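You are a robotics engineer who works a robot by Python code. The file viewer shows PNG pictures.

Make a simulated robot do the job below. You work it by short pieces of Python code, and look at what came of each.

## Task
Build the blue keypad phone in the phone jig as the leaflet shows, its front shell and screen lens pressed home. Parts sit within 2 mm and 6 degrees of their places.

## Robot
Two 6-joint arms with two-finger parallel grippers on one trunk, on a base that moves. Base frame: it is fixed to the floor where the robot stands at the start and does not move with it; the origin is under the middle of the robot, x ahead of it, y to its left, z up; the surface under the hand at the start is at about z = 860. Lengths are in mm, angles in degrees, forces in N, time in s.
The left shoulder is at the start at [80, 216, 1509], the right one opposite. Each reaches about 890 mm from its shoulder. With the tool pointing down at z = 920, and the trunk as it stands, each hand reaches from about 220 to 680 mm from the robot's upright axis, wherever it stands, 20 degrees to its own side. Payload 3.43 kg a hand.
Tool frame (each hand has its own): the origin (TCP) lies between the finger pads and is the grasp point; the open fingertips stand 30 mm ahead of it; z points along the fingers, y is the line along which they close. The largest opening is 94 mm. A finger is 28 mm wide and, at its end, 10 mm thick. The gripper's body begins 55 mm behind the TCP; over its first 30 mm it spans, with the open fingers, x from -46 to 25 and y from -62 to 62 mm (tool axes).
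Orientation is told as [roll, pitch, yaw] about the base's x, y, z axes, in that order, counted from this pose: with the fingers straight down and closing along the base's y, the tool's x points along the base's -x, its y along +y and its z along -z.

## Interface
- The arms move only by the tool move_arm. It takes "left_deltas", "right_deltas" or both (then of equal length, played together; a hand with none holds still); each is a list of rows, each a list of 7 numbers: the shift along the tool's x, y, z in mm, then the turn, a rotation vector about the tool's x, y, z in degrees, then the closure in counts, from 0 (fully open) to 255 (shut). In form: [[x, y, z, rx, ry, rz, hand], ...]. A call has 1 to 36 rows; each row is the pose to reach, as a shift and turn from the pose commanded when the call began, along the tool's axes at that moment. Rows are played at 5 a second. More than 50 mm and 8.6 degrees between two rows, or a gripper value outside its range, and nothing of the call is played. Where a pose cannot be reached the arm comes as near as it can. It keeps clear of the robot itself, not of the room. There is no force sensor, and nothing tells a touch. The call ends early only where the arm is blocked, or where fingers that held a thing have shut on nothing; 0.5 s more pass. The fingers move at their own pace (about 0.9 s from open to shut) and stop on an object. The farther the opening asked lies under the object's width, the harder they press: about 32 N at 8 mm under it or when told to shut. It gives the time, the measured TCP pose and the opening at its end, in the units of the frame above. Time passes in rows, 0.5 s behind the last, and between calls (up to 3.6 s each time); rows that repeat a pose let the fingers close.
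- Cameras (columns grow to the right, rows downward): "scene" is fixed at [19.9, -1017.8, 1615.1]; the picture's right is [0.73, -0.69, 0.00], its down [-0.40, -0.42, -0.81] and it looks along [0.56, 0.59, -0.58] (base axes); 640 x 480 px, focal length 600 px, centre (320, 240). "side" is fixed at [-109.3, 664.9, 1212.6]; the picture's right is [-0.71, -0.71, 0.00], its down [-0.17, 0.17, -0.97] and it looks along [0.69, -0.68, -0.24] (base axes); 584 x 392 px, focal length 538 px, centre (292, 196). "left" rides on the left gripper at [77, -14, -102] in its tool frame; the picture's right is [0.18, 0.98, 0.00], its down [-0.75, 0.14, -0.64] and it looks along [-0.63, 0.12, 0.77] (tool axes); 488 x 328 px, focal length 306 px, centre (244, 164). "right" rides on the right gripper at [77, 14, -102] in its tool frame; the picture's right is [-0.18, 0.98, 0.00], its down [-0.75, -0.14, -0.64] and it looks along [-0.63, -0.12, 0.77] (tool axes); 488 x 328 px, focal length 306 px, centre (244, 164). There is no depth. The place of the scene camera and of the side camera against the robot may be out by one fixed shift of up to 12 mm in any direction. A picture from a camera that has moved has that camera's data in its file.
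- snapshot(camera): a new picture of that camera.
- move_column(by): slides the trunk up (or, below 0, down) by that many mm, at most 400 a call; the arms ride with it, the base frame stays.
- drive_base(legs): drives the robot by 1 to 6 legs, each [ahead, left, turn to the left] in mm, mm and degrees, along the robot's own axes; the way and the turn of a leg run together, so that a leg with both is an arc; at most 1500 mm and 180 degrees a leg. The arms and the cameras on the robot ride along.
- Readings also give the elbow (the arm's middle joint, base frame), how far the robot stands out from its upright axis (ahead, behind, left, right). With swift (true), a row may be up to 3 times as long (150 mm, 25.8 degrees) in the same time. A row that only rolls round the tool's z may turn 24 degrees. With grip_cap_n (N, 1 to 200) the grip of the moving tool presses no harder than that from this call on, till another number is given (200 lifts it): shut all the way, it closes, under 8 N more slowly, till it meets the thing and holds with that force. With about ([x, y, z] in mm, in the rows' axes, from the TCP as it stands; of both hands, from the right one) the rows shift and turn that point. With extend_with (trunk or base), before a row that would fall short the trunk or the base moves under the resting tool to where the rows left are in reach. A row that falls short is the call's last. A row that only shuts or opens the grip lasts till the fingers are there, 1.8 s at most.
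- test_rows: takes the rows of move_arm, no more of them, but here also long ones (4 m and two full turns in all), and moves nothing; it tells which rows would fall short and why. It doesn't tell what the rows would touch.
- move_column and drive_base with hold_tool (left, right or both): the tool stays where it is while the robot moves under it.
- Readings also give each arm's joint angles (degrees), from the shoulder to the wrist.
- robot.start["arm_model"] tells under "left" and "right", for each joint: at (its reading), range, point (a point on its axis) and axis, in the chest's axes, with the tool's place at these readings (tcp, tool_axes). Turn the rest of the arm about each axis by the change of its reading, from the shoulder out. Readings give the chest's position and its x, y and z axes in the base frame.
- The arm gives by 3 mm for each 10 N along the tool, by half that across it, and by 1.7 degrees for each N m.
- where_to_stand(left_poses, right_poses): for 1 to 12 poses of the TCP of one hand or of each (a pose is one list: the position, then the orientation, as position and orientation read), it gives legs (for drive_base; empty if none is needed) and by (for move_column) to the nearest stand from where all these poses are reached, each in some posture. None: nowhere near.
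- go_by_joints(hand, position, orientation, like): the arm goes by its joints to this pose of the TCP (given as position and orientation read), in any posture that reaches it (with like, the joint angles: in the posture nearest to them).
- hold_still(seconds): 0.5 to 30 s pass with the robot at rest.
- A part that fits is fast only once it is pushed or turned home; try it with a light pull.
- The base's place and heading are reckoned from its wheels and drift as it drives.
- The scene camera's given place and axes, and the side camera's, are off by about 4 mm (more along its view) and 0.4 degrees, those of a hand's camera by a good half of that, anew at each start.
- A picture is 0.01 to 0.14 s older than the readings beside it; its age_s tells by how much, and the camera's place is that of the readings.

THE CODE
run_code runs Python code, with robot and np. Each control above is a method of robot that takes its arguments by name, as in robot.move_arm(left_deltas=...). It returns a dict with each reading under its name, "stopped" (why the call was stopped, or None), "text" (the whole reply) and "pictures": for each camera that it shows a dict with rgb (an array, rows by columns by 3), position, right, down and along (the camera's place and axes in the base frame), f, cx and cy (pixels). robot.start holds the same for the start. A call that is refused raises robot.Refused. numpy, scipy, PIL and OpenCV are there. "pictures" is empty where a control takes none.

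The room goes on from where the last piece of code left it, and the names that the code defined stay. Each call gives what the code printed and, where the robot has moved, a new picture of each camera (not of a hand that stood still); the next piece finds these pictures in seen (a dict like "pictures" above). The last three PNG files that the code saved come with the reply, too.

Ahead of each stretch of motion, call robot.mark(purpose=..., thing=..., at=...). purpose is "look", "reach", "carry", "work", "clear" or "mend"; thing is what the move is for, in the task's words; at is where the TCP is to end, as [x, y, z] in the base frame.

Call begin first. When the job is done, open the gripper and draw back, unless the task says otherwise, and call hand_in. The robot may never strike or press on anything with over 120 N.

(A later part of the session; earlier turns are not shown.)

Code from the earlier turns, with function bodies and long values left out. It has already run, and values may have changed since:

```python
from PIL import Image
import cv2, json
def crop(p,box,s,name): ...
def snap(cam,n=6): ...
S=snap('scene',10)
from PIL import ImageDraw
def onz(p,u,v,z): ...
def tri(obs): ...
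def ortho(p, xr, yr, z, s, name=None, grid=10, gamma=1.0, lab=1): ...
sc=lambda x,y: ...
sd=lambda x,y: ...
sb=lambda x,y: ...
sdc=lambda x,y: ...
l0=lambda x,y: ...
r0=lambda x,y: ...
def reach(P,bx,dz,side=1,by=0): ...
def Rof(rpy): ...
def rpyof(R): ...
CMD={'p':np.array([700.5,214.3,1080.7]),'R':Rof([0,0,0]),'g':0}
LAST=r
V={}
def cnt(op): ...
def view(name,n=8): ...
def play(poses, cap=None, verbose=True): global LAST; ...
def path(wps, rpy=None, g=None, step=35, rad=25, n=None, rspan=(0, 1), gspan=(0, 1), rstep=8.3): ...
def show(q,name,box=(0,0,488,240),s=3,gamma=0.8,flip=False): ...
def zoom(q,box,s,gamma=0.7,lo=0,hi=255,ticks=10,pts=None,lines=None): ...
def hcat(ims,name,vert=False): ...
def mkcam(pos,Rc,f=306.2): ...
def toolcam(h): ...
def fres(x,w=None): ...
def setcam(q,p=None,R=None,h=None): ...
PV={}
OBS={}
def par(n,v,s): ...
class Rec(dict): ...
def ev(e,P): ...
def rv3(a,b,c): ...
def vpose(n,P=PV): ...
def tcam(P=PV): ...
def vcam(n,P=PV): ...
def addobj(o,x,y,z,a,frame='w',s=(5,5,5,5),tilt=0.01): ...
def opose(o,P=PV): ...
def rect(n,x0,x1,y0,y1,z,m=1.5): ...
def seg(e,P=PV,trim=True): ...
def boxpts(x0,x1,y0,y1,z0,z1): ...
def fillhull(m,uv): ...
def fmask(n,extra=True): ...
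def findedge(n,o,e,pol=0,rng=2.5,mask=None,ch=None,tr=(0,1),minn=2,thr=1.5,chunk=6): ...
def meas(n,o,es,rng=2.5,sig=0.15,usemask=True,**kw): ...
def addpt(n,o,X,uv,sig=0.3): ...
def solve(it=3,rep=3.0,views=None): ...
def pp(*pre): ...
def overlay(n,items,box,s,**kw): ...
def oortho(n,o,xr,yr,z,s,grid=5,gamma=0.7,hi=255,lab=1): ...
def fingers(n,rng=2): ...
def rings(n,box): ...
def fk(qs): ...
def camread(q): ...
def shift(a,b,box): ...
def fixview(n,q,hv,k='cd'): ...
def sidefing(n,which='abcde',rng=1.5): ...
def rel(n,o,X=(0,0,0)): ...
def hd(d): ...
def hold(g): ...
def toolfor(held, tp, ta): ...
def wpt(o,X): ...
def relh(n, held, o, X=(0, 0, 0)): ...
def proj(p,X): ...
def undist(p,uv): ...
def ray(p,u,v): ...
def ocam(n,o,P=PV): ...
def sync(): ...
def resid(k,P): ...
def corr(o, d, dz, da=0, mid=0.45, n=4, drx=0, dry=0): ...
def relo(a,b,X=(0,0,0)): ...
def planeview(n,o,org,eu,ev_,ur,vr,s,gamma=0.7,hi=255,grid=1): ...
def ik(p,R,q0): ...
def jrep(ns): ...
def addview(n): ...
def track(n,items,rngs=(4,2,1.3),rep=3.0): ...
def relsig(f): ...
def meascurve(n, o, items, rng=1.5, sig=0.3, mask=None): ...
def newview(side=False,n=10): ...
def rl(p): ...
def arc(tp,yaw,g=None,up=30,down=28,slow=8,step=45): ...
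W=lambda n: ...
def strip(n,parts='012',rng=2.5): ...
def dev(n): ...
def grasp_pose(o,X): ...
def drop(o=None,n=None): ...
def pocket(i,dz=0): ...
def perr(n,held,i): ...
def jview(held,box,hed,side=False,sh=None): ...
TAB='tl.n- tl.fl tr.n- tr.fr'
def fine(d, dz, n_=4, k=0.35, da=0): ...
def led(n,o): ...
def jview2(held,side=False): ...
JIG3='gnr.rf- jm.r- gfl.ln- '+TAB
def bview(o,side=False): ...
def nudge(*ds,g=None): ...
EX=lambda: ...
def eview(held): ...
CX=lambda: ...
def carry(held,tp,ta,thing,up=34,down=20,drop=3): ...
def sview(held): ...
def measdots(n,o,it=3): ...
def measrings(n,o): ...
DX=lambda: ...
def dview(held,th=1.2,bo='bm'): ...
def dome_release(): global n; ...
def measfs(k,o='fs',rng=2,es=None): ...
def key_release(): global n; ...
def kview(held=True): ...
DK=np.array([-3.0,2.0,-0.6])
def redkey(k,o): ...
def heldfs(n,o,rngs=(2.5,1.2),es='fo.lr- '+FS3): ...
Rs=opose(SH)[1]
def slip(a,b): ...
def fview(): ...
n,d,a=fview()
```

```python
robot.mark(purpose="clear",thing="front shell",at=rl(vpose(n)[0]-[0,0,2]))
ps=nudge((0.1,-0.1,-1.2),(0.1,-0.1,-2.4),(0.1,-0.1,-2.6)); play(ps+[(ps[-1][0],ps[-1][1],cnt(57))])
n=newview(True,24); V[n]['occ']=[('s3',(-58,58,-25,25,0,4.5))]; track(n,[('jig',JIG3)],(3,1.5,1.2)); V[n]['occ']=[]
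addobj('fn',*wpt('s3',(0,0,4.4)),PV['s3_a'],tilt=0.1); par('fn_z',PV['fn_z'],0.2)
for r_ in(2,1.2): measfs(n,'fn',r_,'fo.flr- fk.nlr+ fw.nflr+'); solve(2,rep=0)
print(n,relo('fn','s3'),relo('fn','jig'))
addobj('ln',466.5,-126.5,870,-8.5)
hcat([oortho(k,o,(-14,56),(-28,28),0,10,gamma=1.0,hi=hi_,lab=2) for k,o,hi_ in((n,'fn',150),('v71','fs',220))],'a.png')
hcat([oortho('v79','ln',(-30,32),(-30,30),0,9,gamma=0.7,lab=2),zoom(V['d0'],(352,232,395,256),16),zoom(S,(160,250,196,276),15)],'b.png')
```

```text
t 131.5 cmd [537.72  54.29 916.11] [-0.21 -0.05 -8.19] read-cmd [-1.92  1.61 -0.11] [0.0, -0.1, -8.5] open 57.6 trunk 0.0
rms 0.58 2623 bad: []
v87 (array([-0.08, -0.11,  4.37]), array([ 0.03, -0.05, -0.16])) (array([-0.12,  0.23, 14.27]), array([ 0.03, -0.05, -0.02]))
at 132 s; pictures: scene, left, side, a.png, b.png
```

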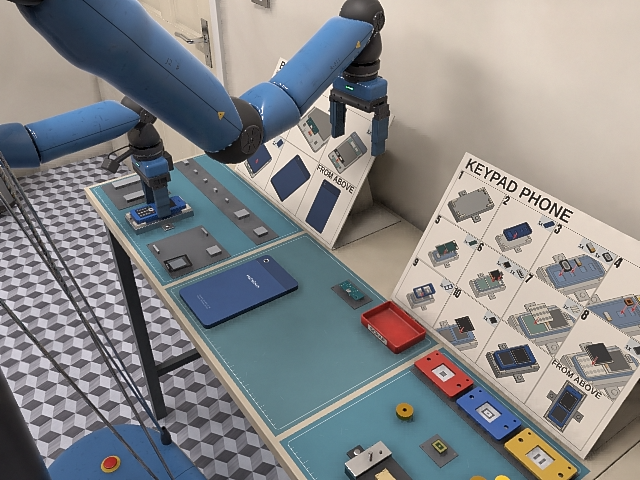

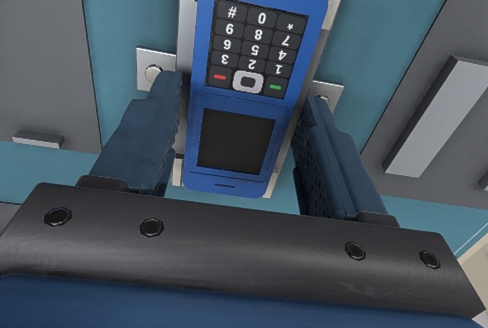

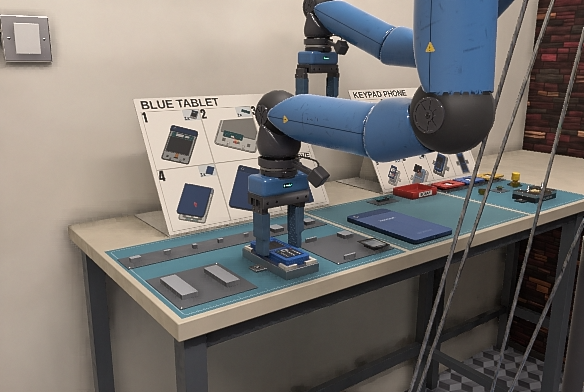

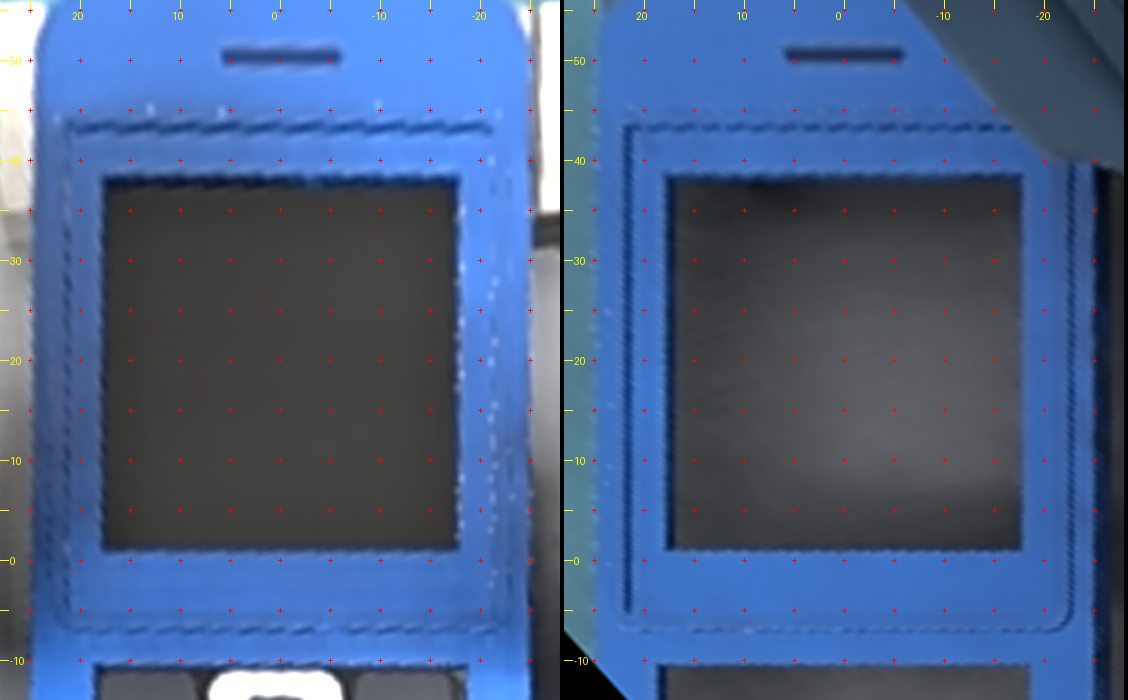

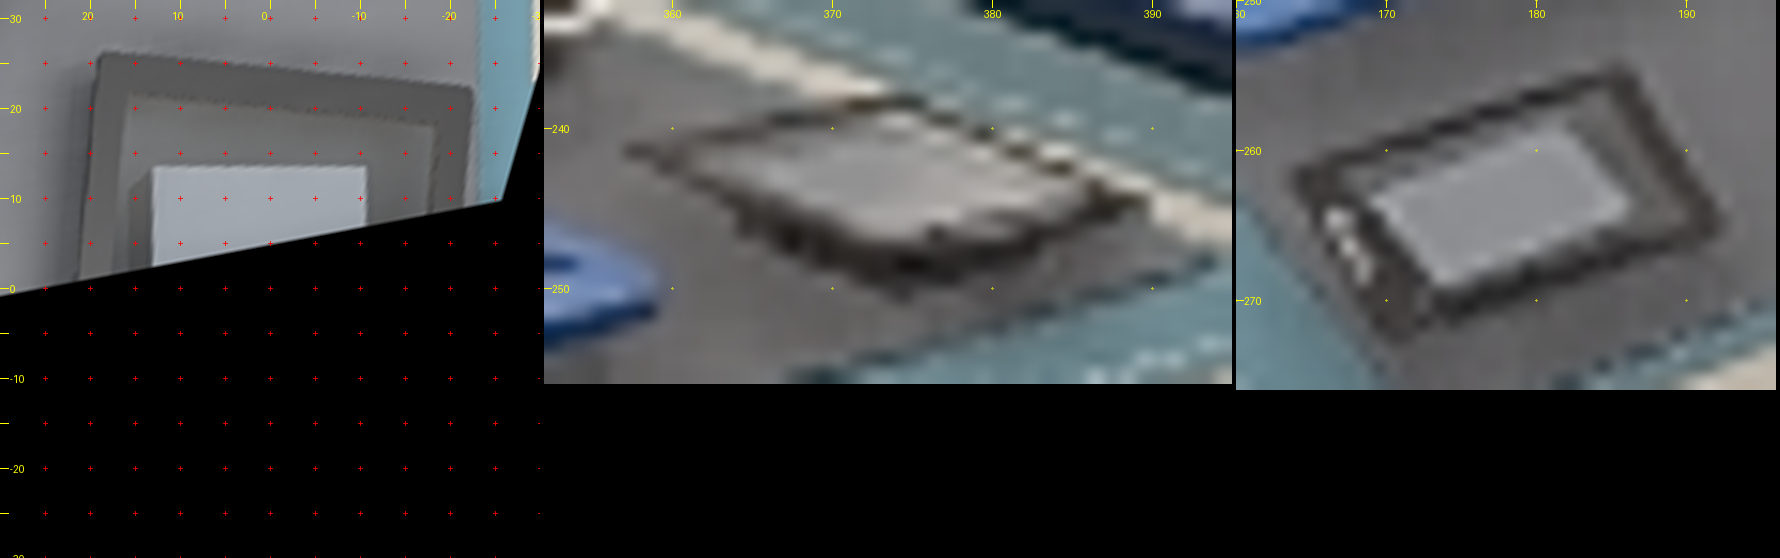

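```python
addobj('ln',467.1,-125.9,869.9,-14.4); par('ln_z',869.9,0.5)
tp=wpt('ln',(0,0,30+3.5)); robot.mark(purpose="reach",thing="screen lens",at=rl(tp-[0,0,4]))
play(arc(tp-DK,PV['ln_a']+0.1,cnt(50),up=22,down=34,slow=6,step=40))
n=newview(True,20)
show(V[n],'a.png',(60,0,488,220),3,gamma=0.7)
hcat([oortho(n,'ln',(-30,30),(-28,28),0,12,gamma=0.8,hi=180,lab=2),zoom(V['d'+n[1:]],(352,228,402,256),13)],'b.png')
```

```text
t 134.1 cmd [ 470.1 -127.9  904. ] [  0.    0.  -14.3] read-cmd [-2.   0.6 -0.6] [-0.1, 0.3, -14.3] open 49.2 trunk 0.0
at 134 s; pictures: scene, left, side, a.png, b.png
```

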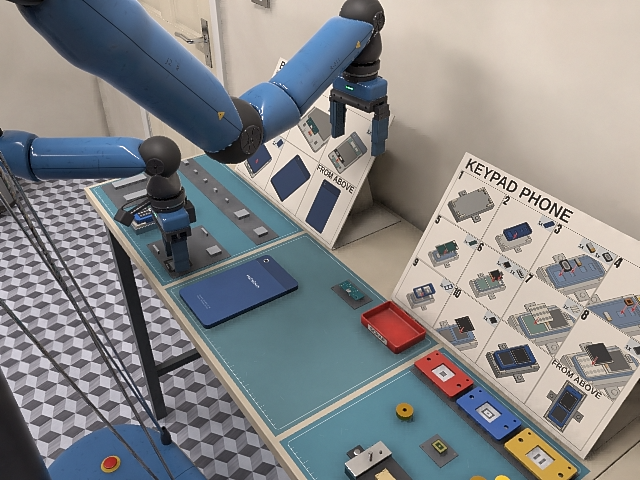

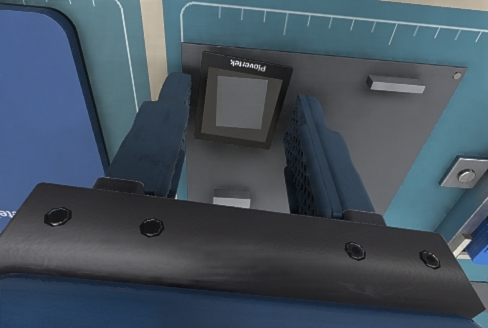

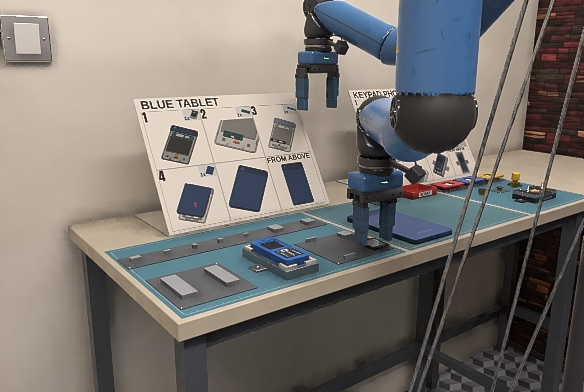

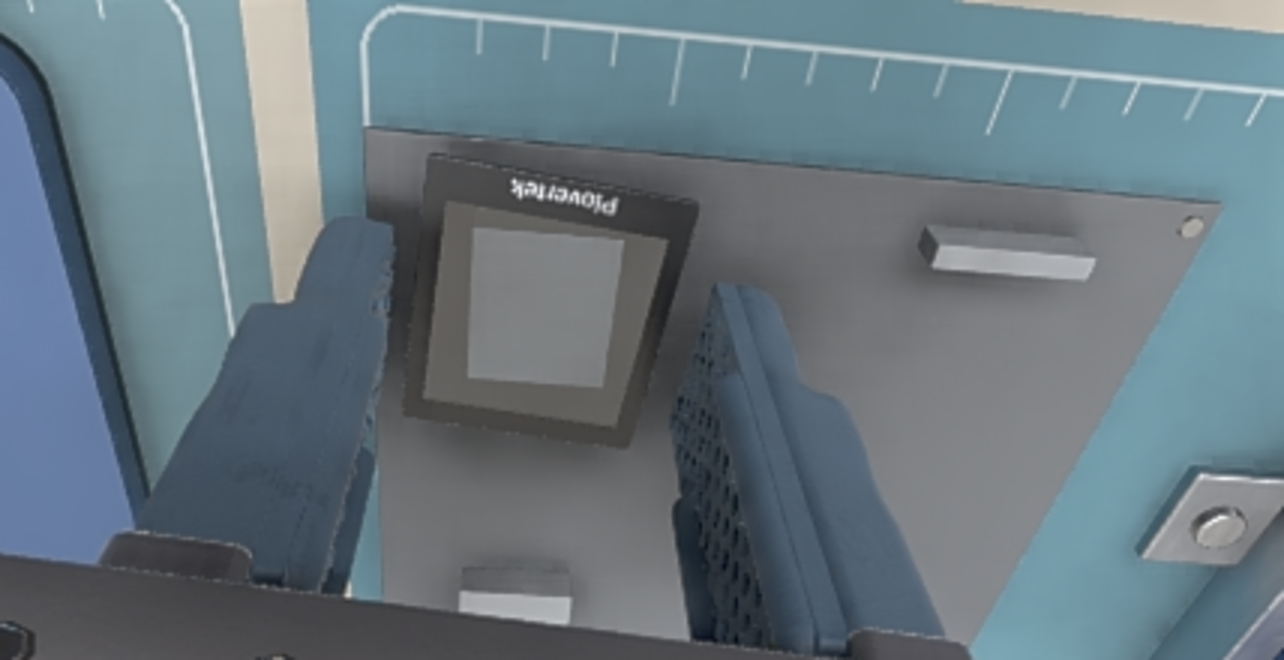

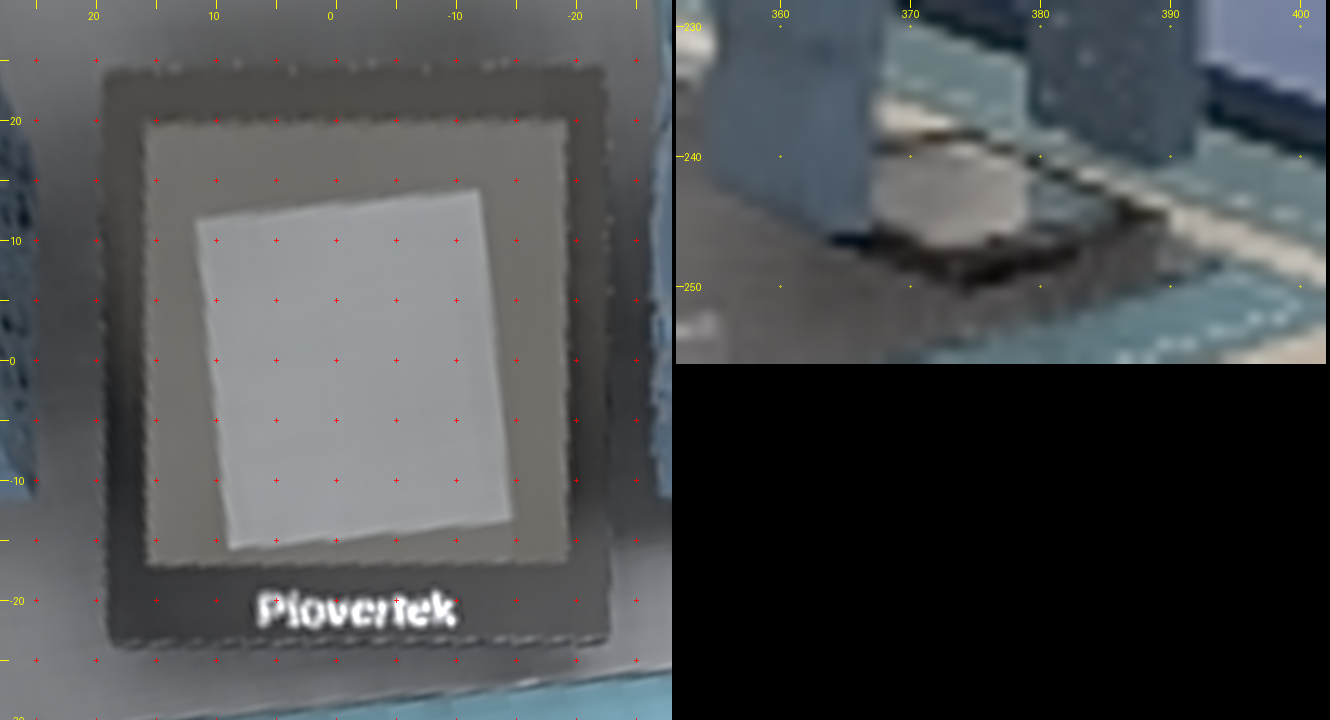

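```python
for k,v in dict(N_L=23.9,N_W=21,N_a=-17.5,N_b=19.5,N_w=17.6,N_H=1.5,U7_l=13.9,U7_w=11.9).items(): par(k,v,0.8)
rect('no','-N_L','N_L','-N_W','N_W',0,2); rect('nb','-N_L','N_L','-N_W','N_W','-N_H',2); rect('ni','N_a','N_b','-N_w','N_w',0,1.5); rect('u7','-U7_l','U7_l','-U7_w','U7_w',0,1.5)
p7=wpt('ln',(-0.6+0.75,-1.6+0.1,0)); addobj('ts7',p7[0],p7[1],868.55,-8.6); par('ts7_z',868.6,0.25)
pl=wpt('ln',(0.5,-1.8,0)); addobj('ln',*pl,-14.1); par('ln_z',870,0.6)
LN='no.flr+ nb.n+ ni.nflr-'; LREF=[('ts7','u7.nflr-'),('jig','tr.n- tr.fr')]
meas('v79','ln','no.fr+ ni.flr-',2.5); meas('v79','ts7','u7.flr-',2.5)
track(n,[('ln',LN)]+LREF,(2.5,1.5,1.2)); pp('ln','N','ts7'); d,a=rel(n,'ln'); print(d,a,dev(n))
e=(DK-dev(n))*0.45
play(path([hd([d[0],d[1],d[2]-0.7])-e],rpyof(CMD['R'])+[0,0,a[2]],cnt(47),n=4))
n=newview(); track(n,[('ln',LN)]+LREF,(3,1.5,1.2)); d,a=rel(n,'ln'); print(n,d,a,dev(n))
```

```text
rms 0.59 2653 bad: []
ln_x=466.84(0.25) ln_y=-127.49(0.24) ln_z=869.84(0.32) ln_a=-14.04(0.12)
N_L=24.01(0.16) N_W=21.06(0.09) N_a=-17.39(0.17) N_b=19.30(0.17) N_w=17.58(0.08) N_H=1.51(0.76)
ts7_x=466.30(0.20) ts7_y=-127.14(0.23) ts7_z=868.84(0.22) ts7_a=-8.94(0.27)
[-0.18 -0.43 -3.6 ] [-0.   -0.35  0.33] [-2.78  0.73 -0.56]
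t 135.4 cmd [ 469.91 -128.84  899.72] [  0.     0.   -13.97] read-cmd [-2.61  1.34 -0.42] [-0.1, 0.3, -14.3] open 46.2 trunk 0.0
rms 0.59 2668 bad: []
v89 [-0.25  0.34  0.93] [-0.01 -0.39  0.33] [-2.79  1.04 -0.53]
at 135 s; pictures: scene, left, side
```

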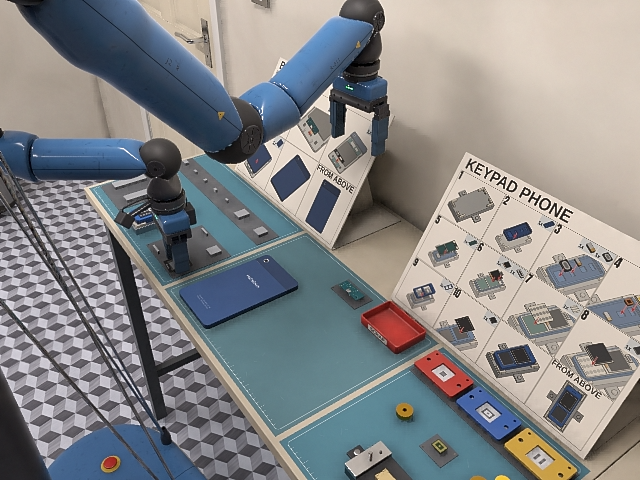

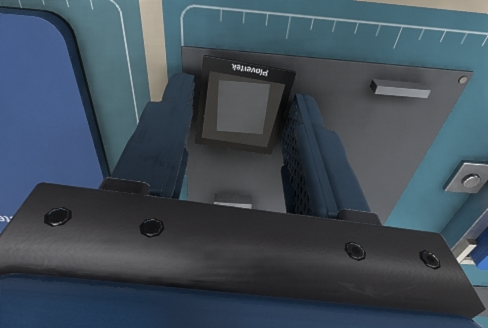

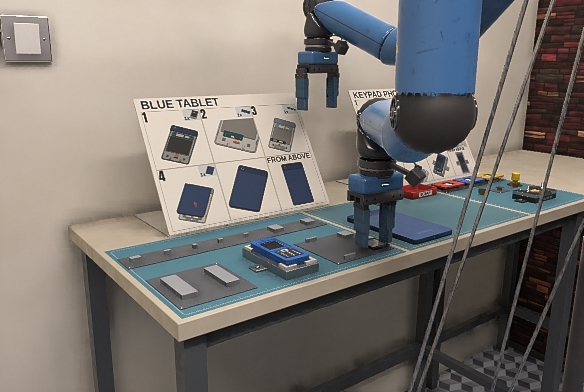

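```python
play(hold(255),cap=8)
n=newview(); track(n,LREF,(2,1.2),rep=0); d,a=rel(n,'ln'); addobj('l1',d[0],0.08,d[2],0,'t',s=(1,0.1,0.3,0.3),tilt=1)
LN1='no.f+ nb.n+ ni.nflr-'
for r_ in(2,1.2): meas(n,'l1',LN1,r_,usemask=False); solve(2,rep=0)
pp('l1'); nl=n
assert 40.5<LAST['left_opening']<42.6 and abs(PV['l1_rx'])<2 and abs(PV['l1_ry'])<2
LX=lambda:(PV['F_c']+PV['F_e'])/2-(PV['N_a']+PV['N_b'])/2
print(LX())
DJ=np.array([-2.5,1.8,-0.45])
carry('l1',wpt('fn',(18.7,0,PV['l1_z']+0.7+0.8+2.8)),PV['fn_a'],"screen lens",up=42,down=18)
def lview(held=True):
    n=newview(True); V[n]['occ']=[('l1',(-24,24,-21,21,-1.3,0))] if held else []
    for r_ in(3,1.5,1.2):
        measfs(n,'fn',r_,'fo.flr-'); meas(n,'jig','jm.r- '+TAB,r_); meas(n,'kp3','qn.nlr-',r_); redkey(n,'kp3'); solve(2,rep=0)
    solve(1,views=[n])
    if held:
        d,a=relh(n,'l1','fn'); d[0]-=18.7; print(n,'top',d,a,dev(n),'slip',shift(V[nl],V[n],(228,62,272,78))[0]); return n,d,a
    return n
addobj('kp3',*opose('kp2')[0],PV['kp2_a'],s=(0.6,0.6,0.2,0.5)); meas('v87','kp3','qn.nlr-',1.5); redkey('v87','kp3'); solve(2,rep=0); print(relo('kp3','fn'))
n,d,a=lview()
rect('seat',-5.6,42.95,-21.3,21.3,0.8)
overlay(n,[('l1','no'),('fn','seat fo')],(150,0,350,185),4.5,ticks=50,gamma=0.7).save('a.png')
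```

```text
t 136.2 cmd [ 469.91 -128.84  899.72] [  0.     0.   -13.97] read-cmd [-3.31  2.04 -0.52] [0.0, 0.3, -14.3] open 41.5 trunk 0.0
l1_x=-0.08(0.20) l1_y=0.09(0.05) l1_z=0.52(0.25) l1_a=-0.01(0.18) l1_rx=-0.33(0.45) l1_ry=-0.76(0.31)
18.702917002228116
t 138.8 cmd [555.73  51.28 923.38] [ 0.23  0.43 -8.38] read-cmd [-2.63  3.62 -0.08] [0.2, 0.4, -8.5] open 41.5 trunk 0.0
(array([-28.98,   0.41,   0.72]), array([-0.03,  0.06, -0.1 ]))
rms 0.61 2699 bad: [('v91', 'fn', 'fo.f', [-0.7, -0.9]), ('v91', 'fn', 'fo.r', [-1.0, -1.0])]
v91 top [-0.83 -0.68  4.53] [-0.21 -0.26  0.04] [-3.6   1.39 -0.83] slip [-0.01  0.04]
at 139 s; pictures: scene, left, side, a.png
```

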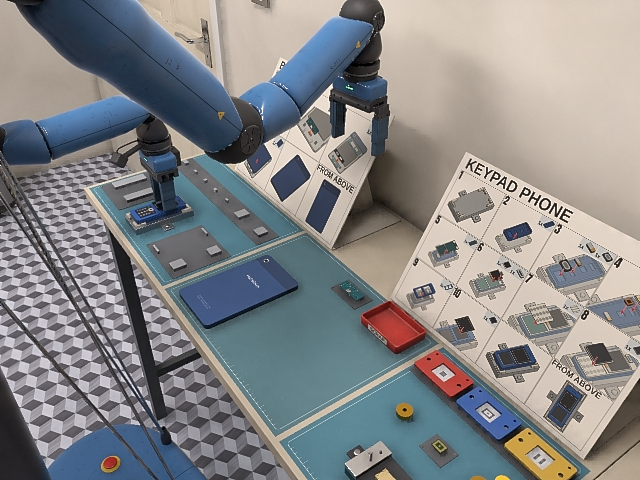

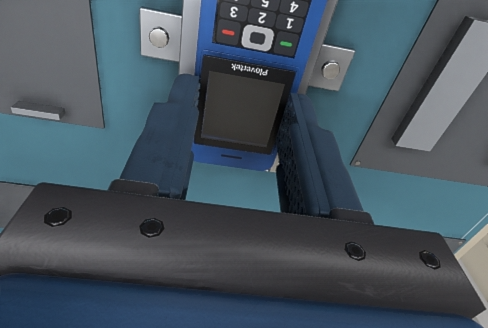

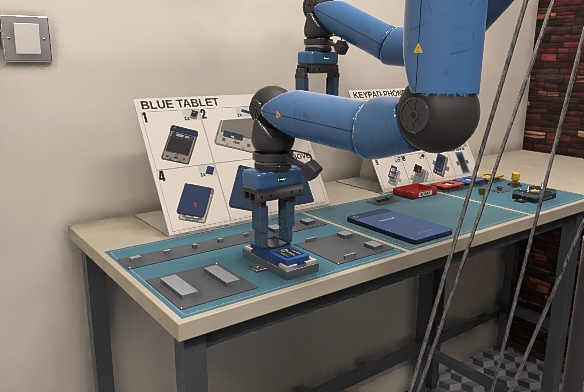

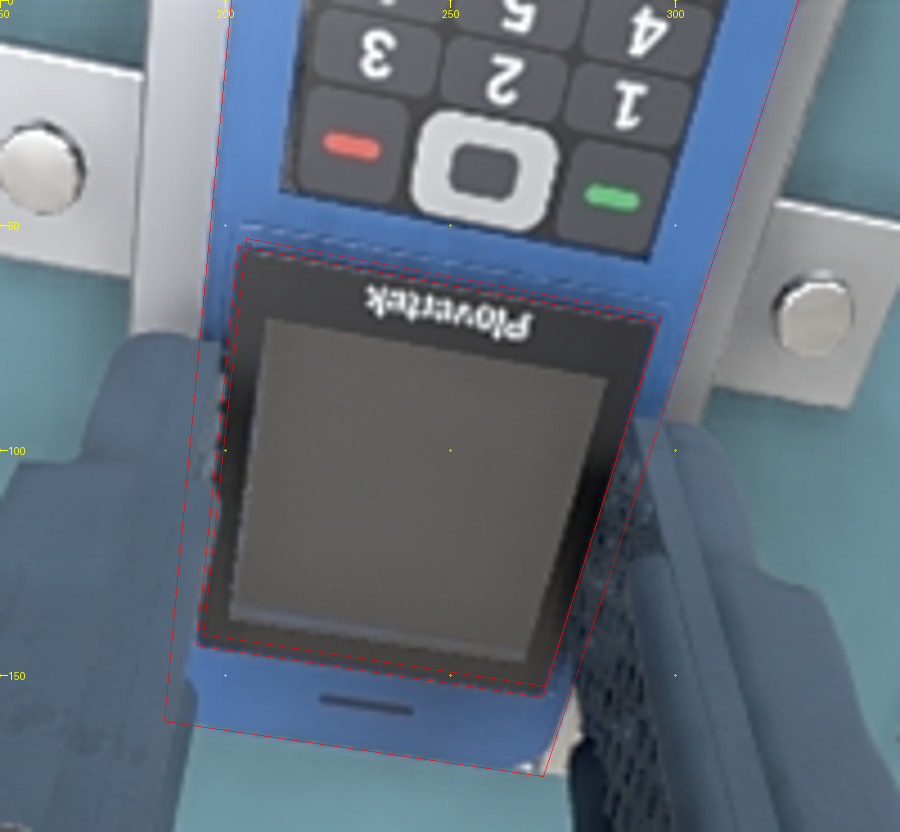

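```python
par('F_sx',50.5,1)
def slit(k,o):
    c=ocam(k,o); xs=np.arange(-2.5,2.51,0.1)+PV['F_sx']; ys=np.arange(-8.5,8.51,0.1); X=np.stack(np.broadcast_arrays(xs[:,None],ys[None,:],0.),-1); uv=(proj(c,X)-.5).astype(np.float32)
    g=cv2.remap(V[k]['f32'].mean(2),uv[...,0],uv[...,1],cv2.INTER_CUBIC); bg=np.linspace(g[:5].mean(0),g[-5:].mean(0),len(xs)); w=1-g/bg; w=np.clip(w/w.max()-0.25,0,0.5)
    m=(w[...,None]*X).sum((0,1))/w.sum(); addpt(k,o,('F_sx',0,0),proj(c,m),0.15); return m[:2]
OBS.pop((n,'fn','fo.f')); OBS.pop((n,'fn','fo.r'))
print([slit(k,o) for k,o in(('v45','fs'),('v71','fs'),('v79','fs'),('v87','fn'),(n,'fn'))])
for k in('v87',n): drop('fn',k); slit(k,'fn'); meas(k,'fn','fo.lr',1.5); meas(k,'fn','fk.lr+',1.3,ch=(0,0,1))
meas('v87','fn','fw.nflr+',1.3,ch=(0,0,1)); solve(3,views=['v87',n]); print(relo('fn','jig'),relo('kp3','fn'))
def lview(held=True):
    n=newview(True); V[n]['occ']=[('l1',(-24,24,-21,21,-1.3,0))] if held else []
    for r_ in(3,1.5,1.2):
        meas(n,'jig','jm.r- '+TAB,r_); meas(n,'kp3','qn.nlr-',r_); redkey(n,'kp3'); 
        if r_<2: slit(n,'fn'); meas(n,'fn','fk.lr+',1.3,ch=(0,0,1))
        solve(2,rep=0)
    solve(1,views=[n])
    if held:
        d,a=relh(n,'l1','fn'); d[0]-=18.7; print(n,'top',d,a,dev(n),'slip',shift(V[nl],V[n],(228,62,272,78))[0]); return n,d,a
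    return n
d,a=relh(n,'l1','fn'); d[0]-=18.7; print(d,a)
play(fine(d,-(d[2]-2.2),4,k=0.45))
n,d,a=lview()
```

```text
[array([50.57, -0.13]), array([50.5 , -0.02]), array([50.52, -0.12]), array([50.4 , -0.15]), array([50.7 , -0.12])]
rms 0.59 2703 bad: []
(array([-0.32,  0.17, 14.36]), array([-0.01, -0.03, -0.07])) (array([-28.95,   0.42,   0.74]), array([ 0.01,  0.03, -0.04]))
[-0.74 -0.58  4.21] [-0.16 -0.23  0.1 ]
t 139.7 cmd [556.08  51.57 921.1 ] [ 0.23  0.43 -8.38] read-cmd [-2.08  1.33 -0.2 ] [0.2, 0.4, -8.5] open 41.5 trunk 0.0
rms 0.59 2717 bad: []
v92 top [0.15 0.21 2.28] [-0.12 -0.23  0.12] [-2.89  1.74 -0.68] slip [-0.03  0.06]
at 140 s; pictures: scene, side
```

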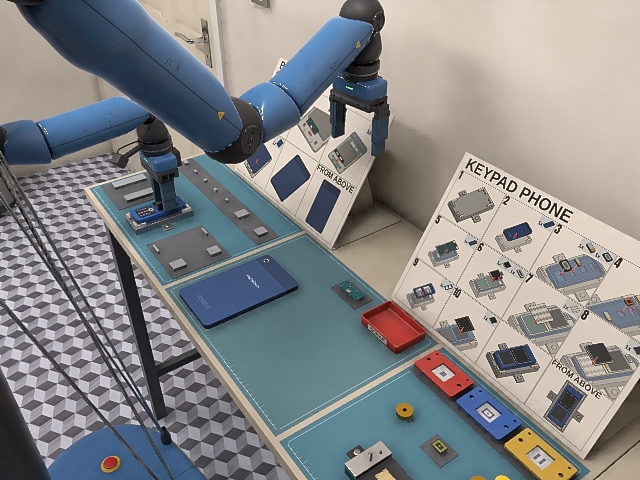

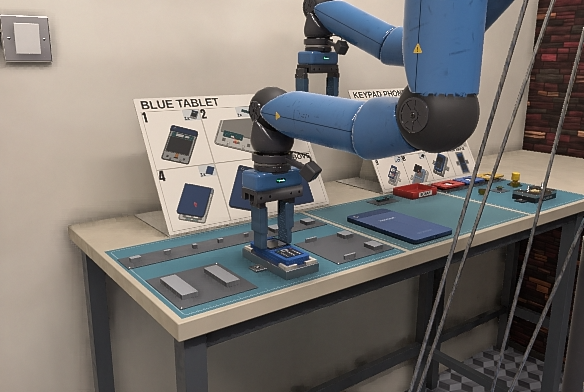

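```python
play(hold(cnt(46)))
n=lview(False); addobj('l2',*wpt('fn',(18.7,0,1.2)),PV['fn_a'],tilt=3)
for r_ in(2,1.2): meas(n,'l2','no.flr+ nb.n+ ni.nflr-',r_,usemask=False); solve(2,rep=0)
solve(1,views=[n]); print(relo('l2','fn'),dev(n),shift(V[nl],V[n],(228,62,272,78))[0]); pp('l2')
hcat([zoom(V[n],(180,40,315,175),6,ticks=50,gamma=0.8,hi=170),oortho(n,'fn',(-14,56),(-28,28),0.8,11.5,gamma=0.9,hi=150,lab=2)],'a.png')
```

```text
t 140.3 cmd [556.08  51.57 921.1 ] [ 0.23  0.43 -8.38] read-cmd [-3.78  1.73 -1.2 ] [0.2, 0.4, -8.5] open 46.4 trunk 0.0
rms 0.59 2731 bad: []
rms 0.59 2739 bad: []
(array([19.13, -0.19,  1.7 ]), array([-0.55,  0.22, -0.32])) [-3.23  1.19 -0.92] [0.23 1.  ]
l2_x=553.07(0.28) l2_y=53.07(0.10) l2_z=890.34(0.41) l2_a=-8.98(0.17) l2_rx=-0.55(0.45) l2_ry=0.19(0.30)
at 140 s; pictures: scene, left, side, a.png
```

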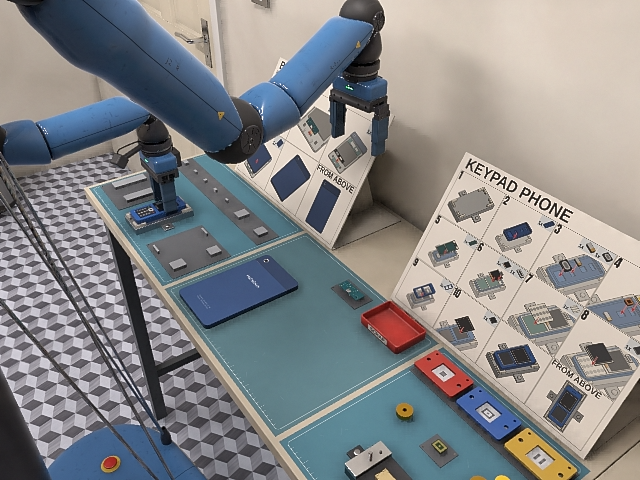

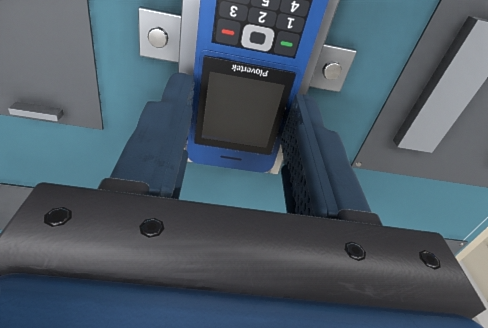

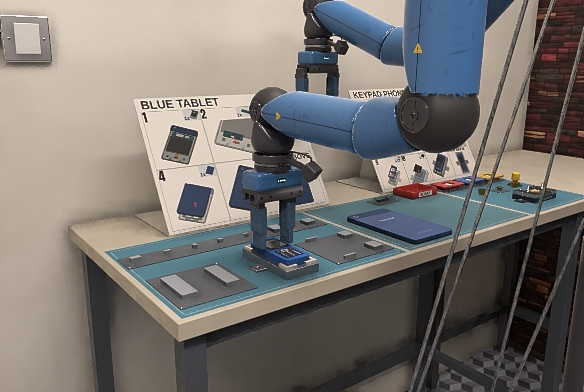

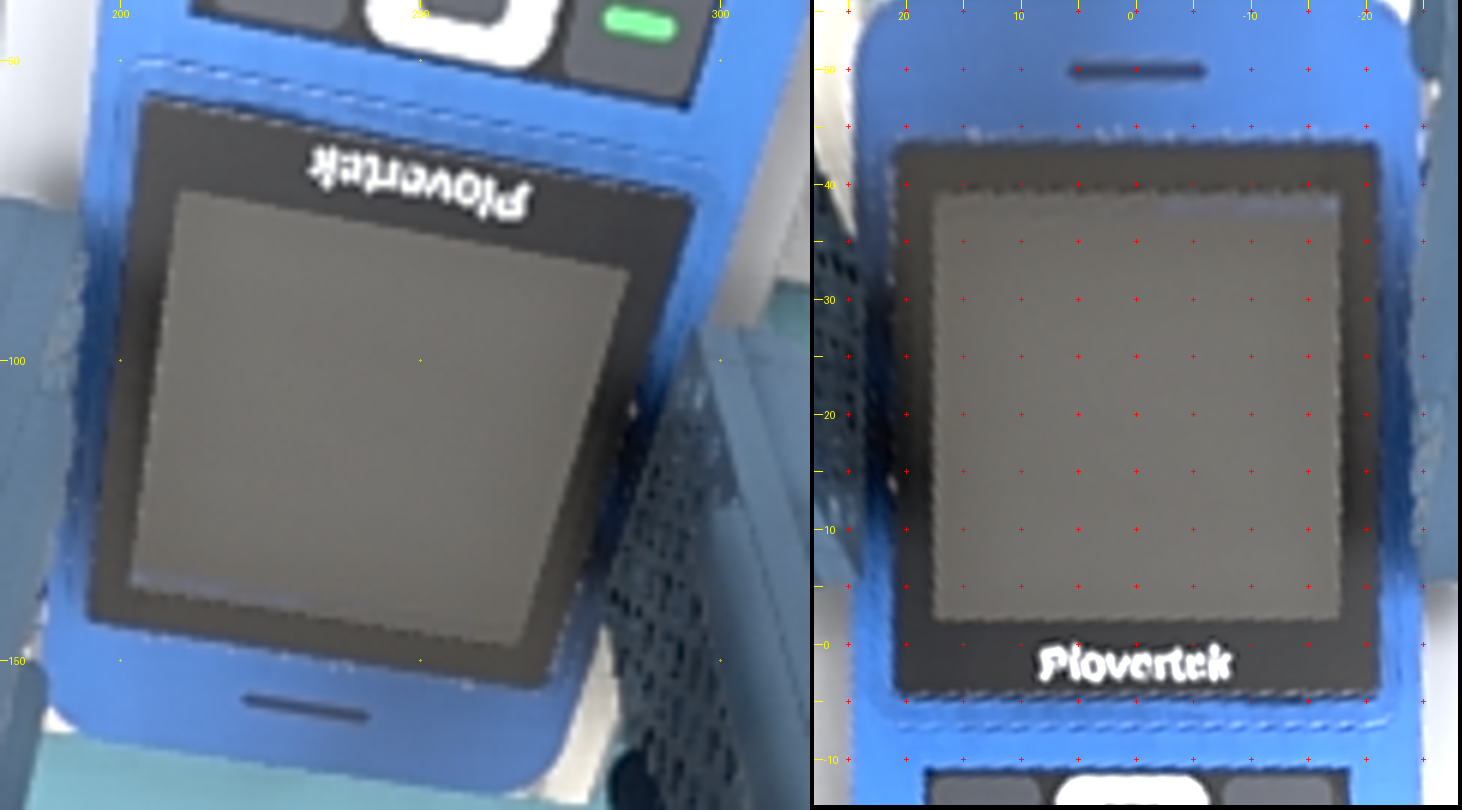

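```python
V[n]['f32']=snap('left',30)['f32']
hcat([zoom(V[k],(255,232,305,262),13,gamma=0.6) for k in('d92','d93')],'a.png')
print(shift(V['d92'],V['d93'],(268,240,284,252)))
def prof(k,o,axis,rng,other,z):
    c=ocam(k,o); t=np.arange(*rng,0.05); s_=np.linspace(*other,200)
    X=np.stack(np.broadcast_arrays(t[:,None],s_[None,:],z),-1) if axis==0 else np.stack(np.broadcast_arrays(s_[None,:],t[:,None],z),-1)
    uv=(proj(c,X)-.5).astype(np.float32); return t,cv2.remap(V[k]['f32'],uv[...,0],uv[...,1],cv2.INTER_CUBIC).mean(1)
def plot(panels,name,w=420,h=260):
    im=Image.new('RGB',(w*min(3,len(panels)),h*((len(panels)+2)//3)),'white'); d_=ImageDraw.Draw(im)
    for i,(title,cs) in enumerate(panels):
        ox,oy=(i%3)*w,(i//3)*h; t0,t1=cs[0][0][0],cs[0][0][-1]; mx=max(c_[1].max() for c_ in cs)*1.1
        for tk in range(int(np.ceil(t0)),int(np.floor(t1))+1):
            x=ox+10+(tk-t0)/(t1-t0)*(w-20); d_.line([(x,oy+14),(x,oy+h-14)],fill=(220,220,220)); d_.text((x-6,oy+h-13),str(tk),fill='black')
        d_.text((ox+10,oy),title,fill='black')
        for (t,y),col in zip(cs,('black','red','blue','green')): d_.line([(ox+10+(a_-t0)/(t1-t0)*(w-20),oy+h-14-b_/mx*(h-28)) for a_,b_ in zip(t,y)],fill=col)
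    im.save(name)
def pr(ks,axis,rng,other,z=0.7,ch=2): return [(lambda r:(r[0],r[1][:,ch]))(prof(k,o,axis,rng,other,z)) for k,o in ks]
KS=[('v87','fn'),('v92','fn'),(n,'fn')]
plot([('near, right half',pr(KS,0,(-10,-2),(-18,-10))),('near, left half',pr(KS,0,(-10,-2),(10,18))),('far',pr(KS,0,(36,48),(-14,14))),('left',pr(KS,1,(16,26),(-3,3))),('right',pr(KS,1,(-26,-16),(-3,3))),('left far',pr(KS,1,(16,26),(36,40)))],'b.png')
```

```text
(array([-0.31,  0.1 ], dtype=float32), 0.8046659599997956)
at 140 s; pictures: a.png, b.png
```

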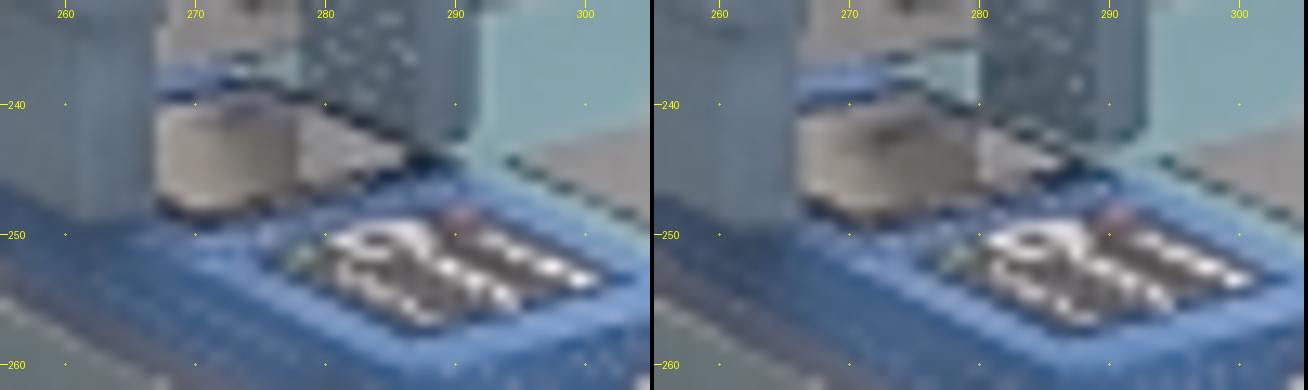

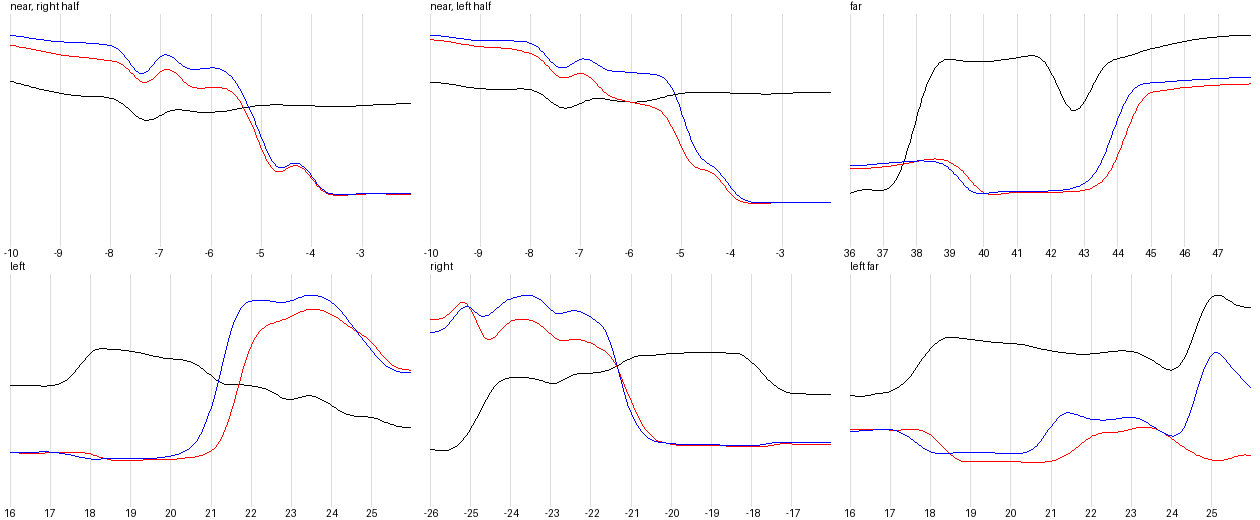

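```python
robot.mark(purpose="work",thing="screen lens",at=rl(vpose(n)[0]+[0,0,0.5]))
p0=CMD['p']+Rs@np.array([0.2,0.2,0]); Rp=Rof([0.05,0.0,-8.38]); g1=cnt(18)
ps=[(p0+[0,0,z],Rp,g) for z,g in((2.5,cnt(46)),(4.5,cnt(46)),(5.2,cnt(36)),(5.2,cnt(24)),(4.8,g1),(4.2,g1),(3.2,g1),(2.0,g1),(0.6,g1),(-1.2,g1))]
play(ps)
def pview():
    n=newview(True)
    for r_ in(3,1.5,1.2): meas(n,'jig','jm.r- '+TAB,r_); solve(2,rep=0)
    meas(n,'kp3','qn.nlr-',1.5); redkey(n,'kp3'); solve(2,views=[n]); print(n,'fn top in hand',rel(n,'fn',(18.7,0,0)),dev(n)); return n
n=pview()
hcat([zoom(V[n],(180,30,315,175),5,ticks=50,gamma=0.8,hi=200)],'a.png')
```

```text
t 144.4 cmd [556.31  51.74 919.9 ] [ 0.05  0.   -8.38] read-cmd [-2.81  2.76  0.6 ] [-0.1, 0.0, -8.5] open 19.5 trunk 0.0
rms 0.6 2750 bad: [('v94', 'kp3', (('Q_kx', 'Q_ky', 0),), [0.6, 0.3])]
v94 fn top in hand (array([-0.61, -0.63, -1.68]), array([ 0.23, -0.18, -0.08])) [-2.86  2.2   0.4 ]
at 144 s; pictures: scene, left, side, a.png
```

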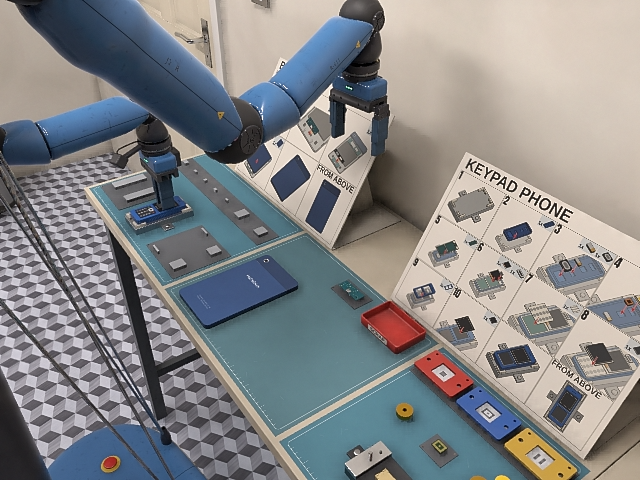

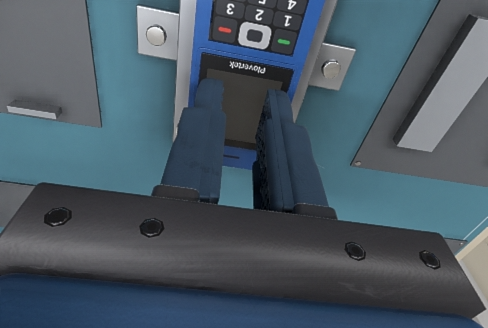

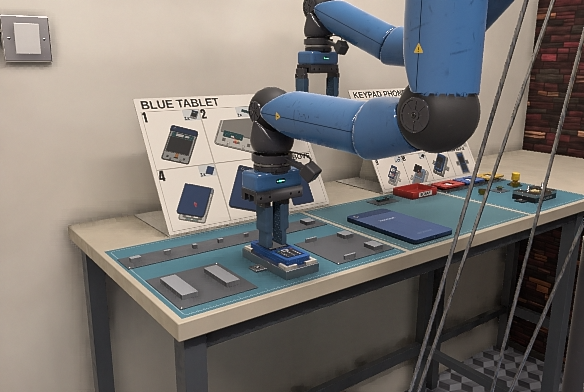

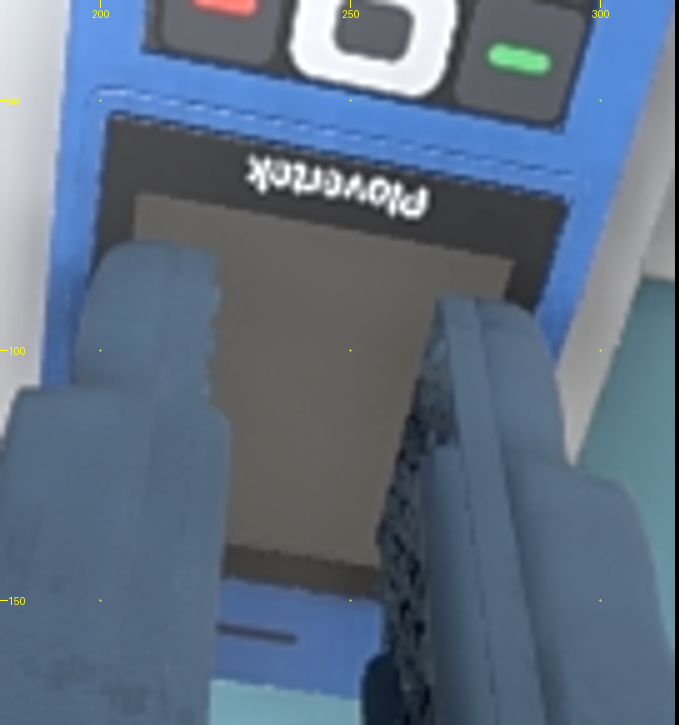

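```python
n94=n
play(nudge((0,0,-1.5),(0,0,-3.5),(0,0,-5.5),(0,0,-7.3),(0,0,-8.4),(0,0,-8.7),(0,0,-8.8)))
n=pview()
def lensfit(k,o,fo):
    addobj(fo,*opose('fn')[0],PV['fn_a'],s=(0.6,0.6,0.15,0.4),tilt=0.1)
    meas(k,fo,'fk.lr+',1.5,ch=(0,0,1)); solve(2,rep=0)
def oimg(k,o,xr,yr,z):
    c=ocam(k,o); c['f32']=V[k]['f32']; c['rgb']=V[k]['rgb']; return ortho(c,xr,yr,z,10).mean(2).astype(np.float32)
def oshift(a,b,xr,yr,z):
    cc,Wm=cv2.findTransformECC(oimg(a,'fn',xr,yr,z),oimg(b,'fn',xr,yr,z),np.eye(2,3,dtype=np.float32),cv2.MOTION_TRANSLATION); return -Wm[::-1,2]/10
for k in(n94,n): print(k,'text',oshift('v93',k,(-3.8,0.8),(-11,11),1.3),'keys',oshift('v93',k,(-22,-9),(-20,20),0.7),'slit',oshift('v93',k,(47,54),(-3,9),0),'far',oshift('v93',k,(41,46),(-3,9),1.3)[0])
KS=[('v93','fn'),(n94,'fn'),(n,'fn')]
plot([('near, right half',pr(KS,0,(-10,-2),(-18,-10))),('near, left half',pr(KS,0,(-10,-2),(10,18))),('far',pr(KS,0,(36,54),(-2,5)))],'b.png')
```

```text
t 146.1 cmd [556.31  51.74 911.1 ] [ 0.05  0.   -8.38] read-cmd [-2.91  2.56  9.2 ] [0.2, -0.3, -8.5] open 19.8 trunk 0.0
rms 0.6 2761 bad: [('v95', 'jig', 'jm.r', [-0.5, -0.0])]
v95 fn top in hand (array([-0.75, -0.48, -1.43]), array([-0.08,  0.1 , -0.02])) [-2.93  1.85  8.94]
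v94 text [-0.57  0.01] keys [-0.   -0.14] slit [-0.01 -0.45] far -0.94848573
v95 text [-0.58 -0.13] keys [-0.01 -0.19] slit [-0.05 -0.48] far -0.9611069
at 151 s; pictures: scene, side, b.png
```

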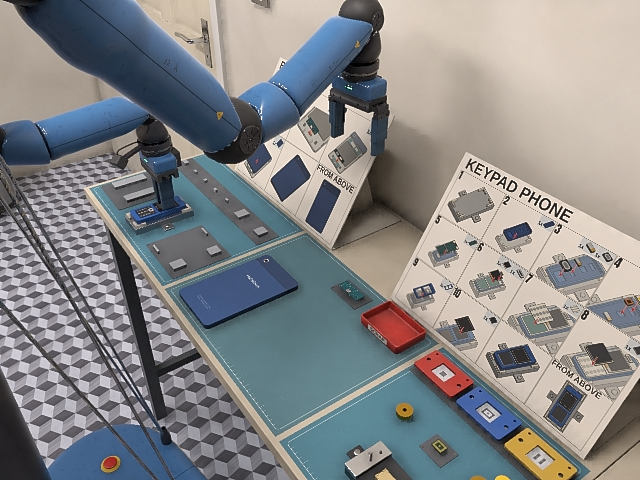

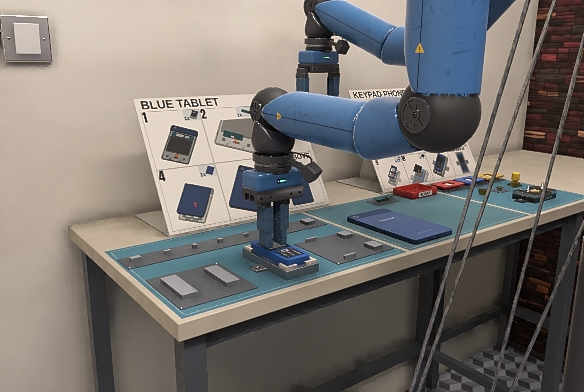

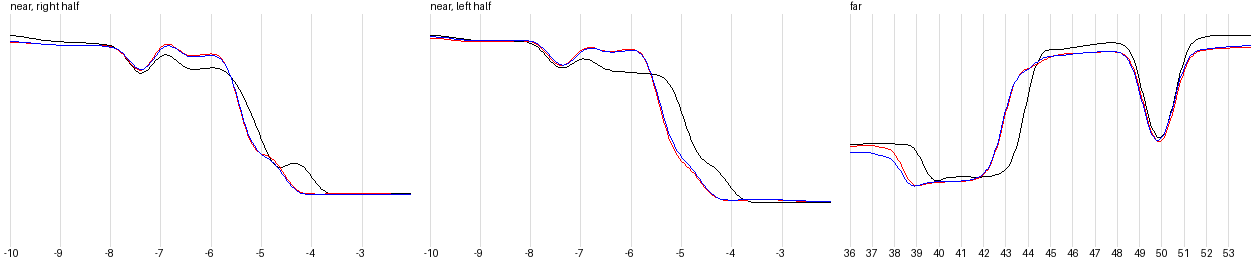

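```python
n95=n; p0=CMD['p']+Rs@np.array([-0.4,-0.4,0]); g1=CMD['g']
ps=[(CMD['p']+[0,0,z],CMD['R'],g1) for z in(3,7,10.5)]+[(p0+[0,0,z],CMD['R'],g) for z,g in((12.5,g1),(13,cnt(30)),(13,cnt(44)),(12.3,cnt(44)),(11.3,cnt(44)))]
play(ps)
n=newview(True,24)
for r_ in(3,1.5,1.2): meas(n,'jig','jm.r- '+TAB,r_); solve(2,rep=0)
addobj('fm',*opose('fn')[0],PV['fn_a'],s=(0.6,0.6,0.1,0.4),tilt=0.05); slit(n,'fm'); meas(n,'fm','fk.lr+',1.5,ch=(0,0,1)); meas(n,'fm','fo.lr',1.5); solve(2,rep=0)
addobj('l3',*wpt('fm',(18.7,0,1.1)),PV['fm_a'],tilt=3)
for r_ in(2,1.2): meas(n,'l3','no.flr+ ni.nflr-',r_,usemask=False); solve(2,rep=0)
solve(1,views=[n]); print(relo('l3','fm'),relo('fm','jig'),'hand',rel(n,'fm',(18.7,0,0)),dev(n))
for k in(n94,n95,n): print(k,'text',oshift('v93',k,(-3.8,0.8),(-11,11),1.3),'keys',oshift('v93',k,(-22,-9),(-20,20),0.7),'slit',oshift('v93',k,(47,54),(-3,9),0))
hcat([zoom(V[n],(180,40,315,175),6,ticks=50,gamma=0.8,hi=170),oortho(n,'fm',(-14,56),(-28,28),0.8,11.5,gamma=0.9,hi=150,lab=2)],'a.png')
```

```text
t 157.4 cmd [555.85  51.4  922.4 ] [ 0.05  0.   -8.38] read-cmd [-3.55  3.    0.1 ] [0.0, 0.1, -8.4] open 44.4 trunk 0.0
rms 0.6 2780 bad: []
(array([19.05,  0.21,  0.46]), array([ 0.05, -0.01,  0.18])) (array([-0.44, -0.31, 14.37]), array([-0.  ,  0.  , -0.12])) hand (array([-0.28, -0.47, -3.69]), array([-0.  , -0.15, -0.14])) [-2.89  1.92 -0.11]
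v94 text [-0.57  0.01] keys [-0.   -0.14] slit [-0.01 -0.44]
v95 text [-0.57 -0.07] keys [-0.   -0.13] slit [-0.03 -0.47]
v96 text [-0.66 -0.15] keys [-0.07 -0.31] slit [-0.01 -0.19]
at 157 s; pictures: scene, left, side, a.png
```

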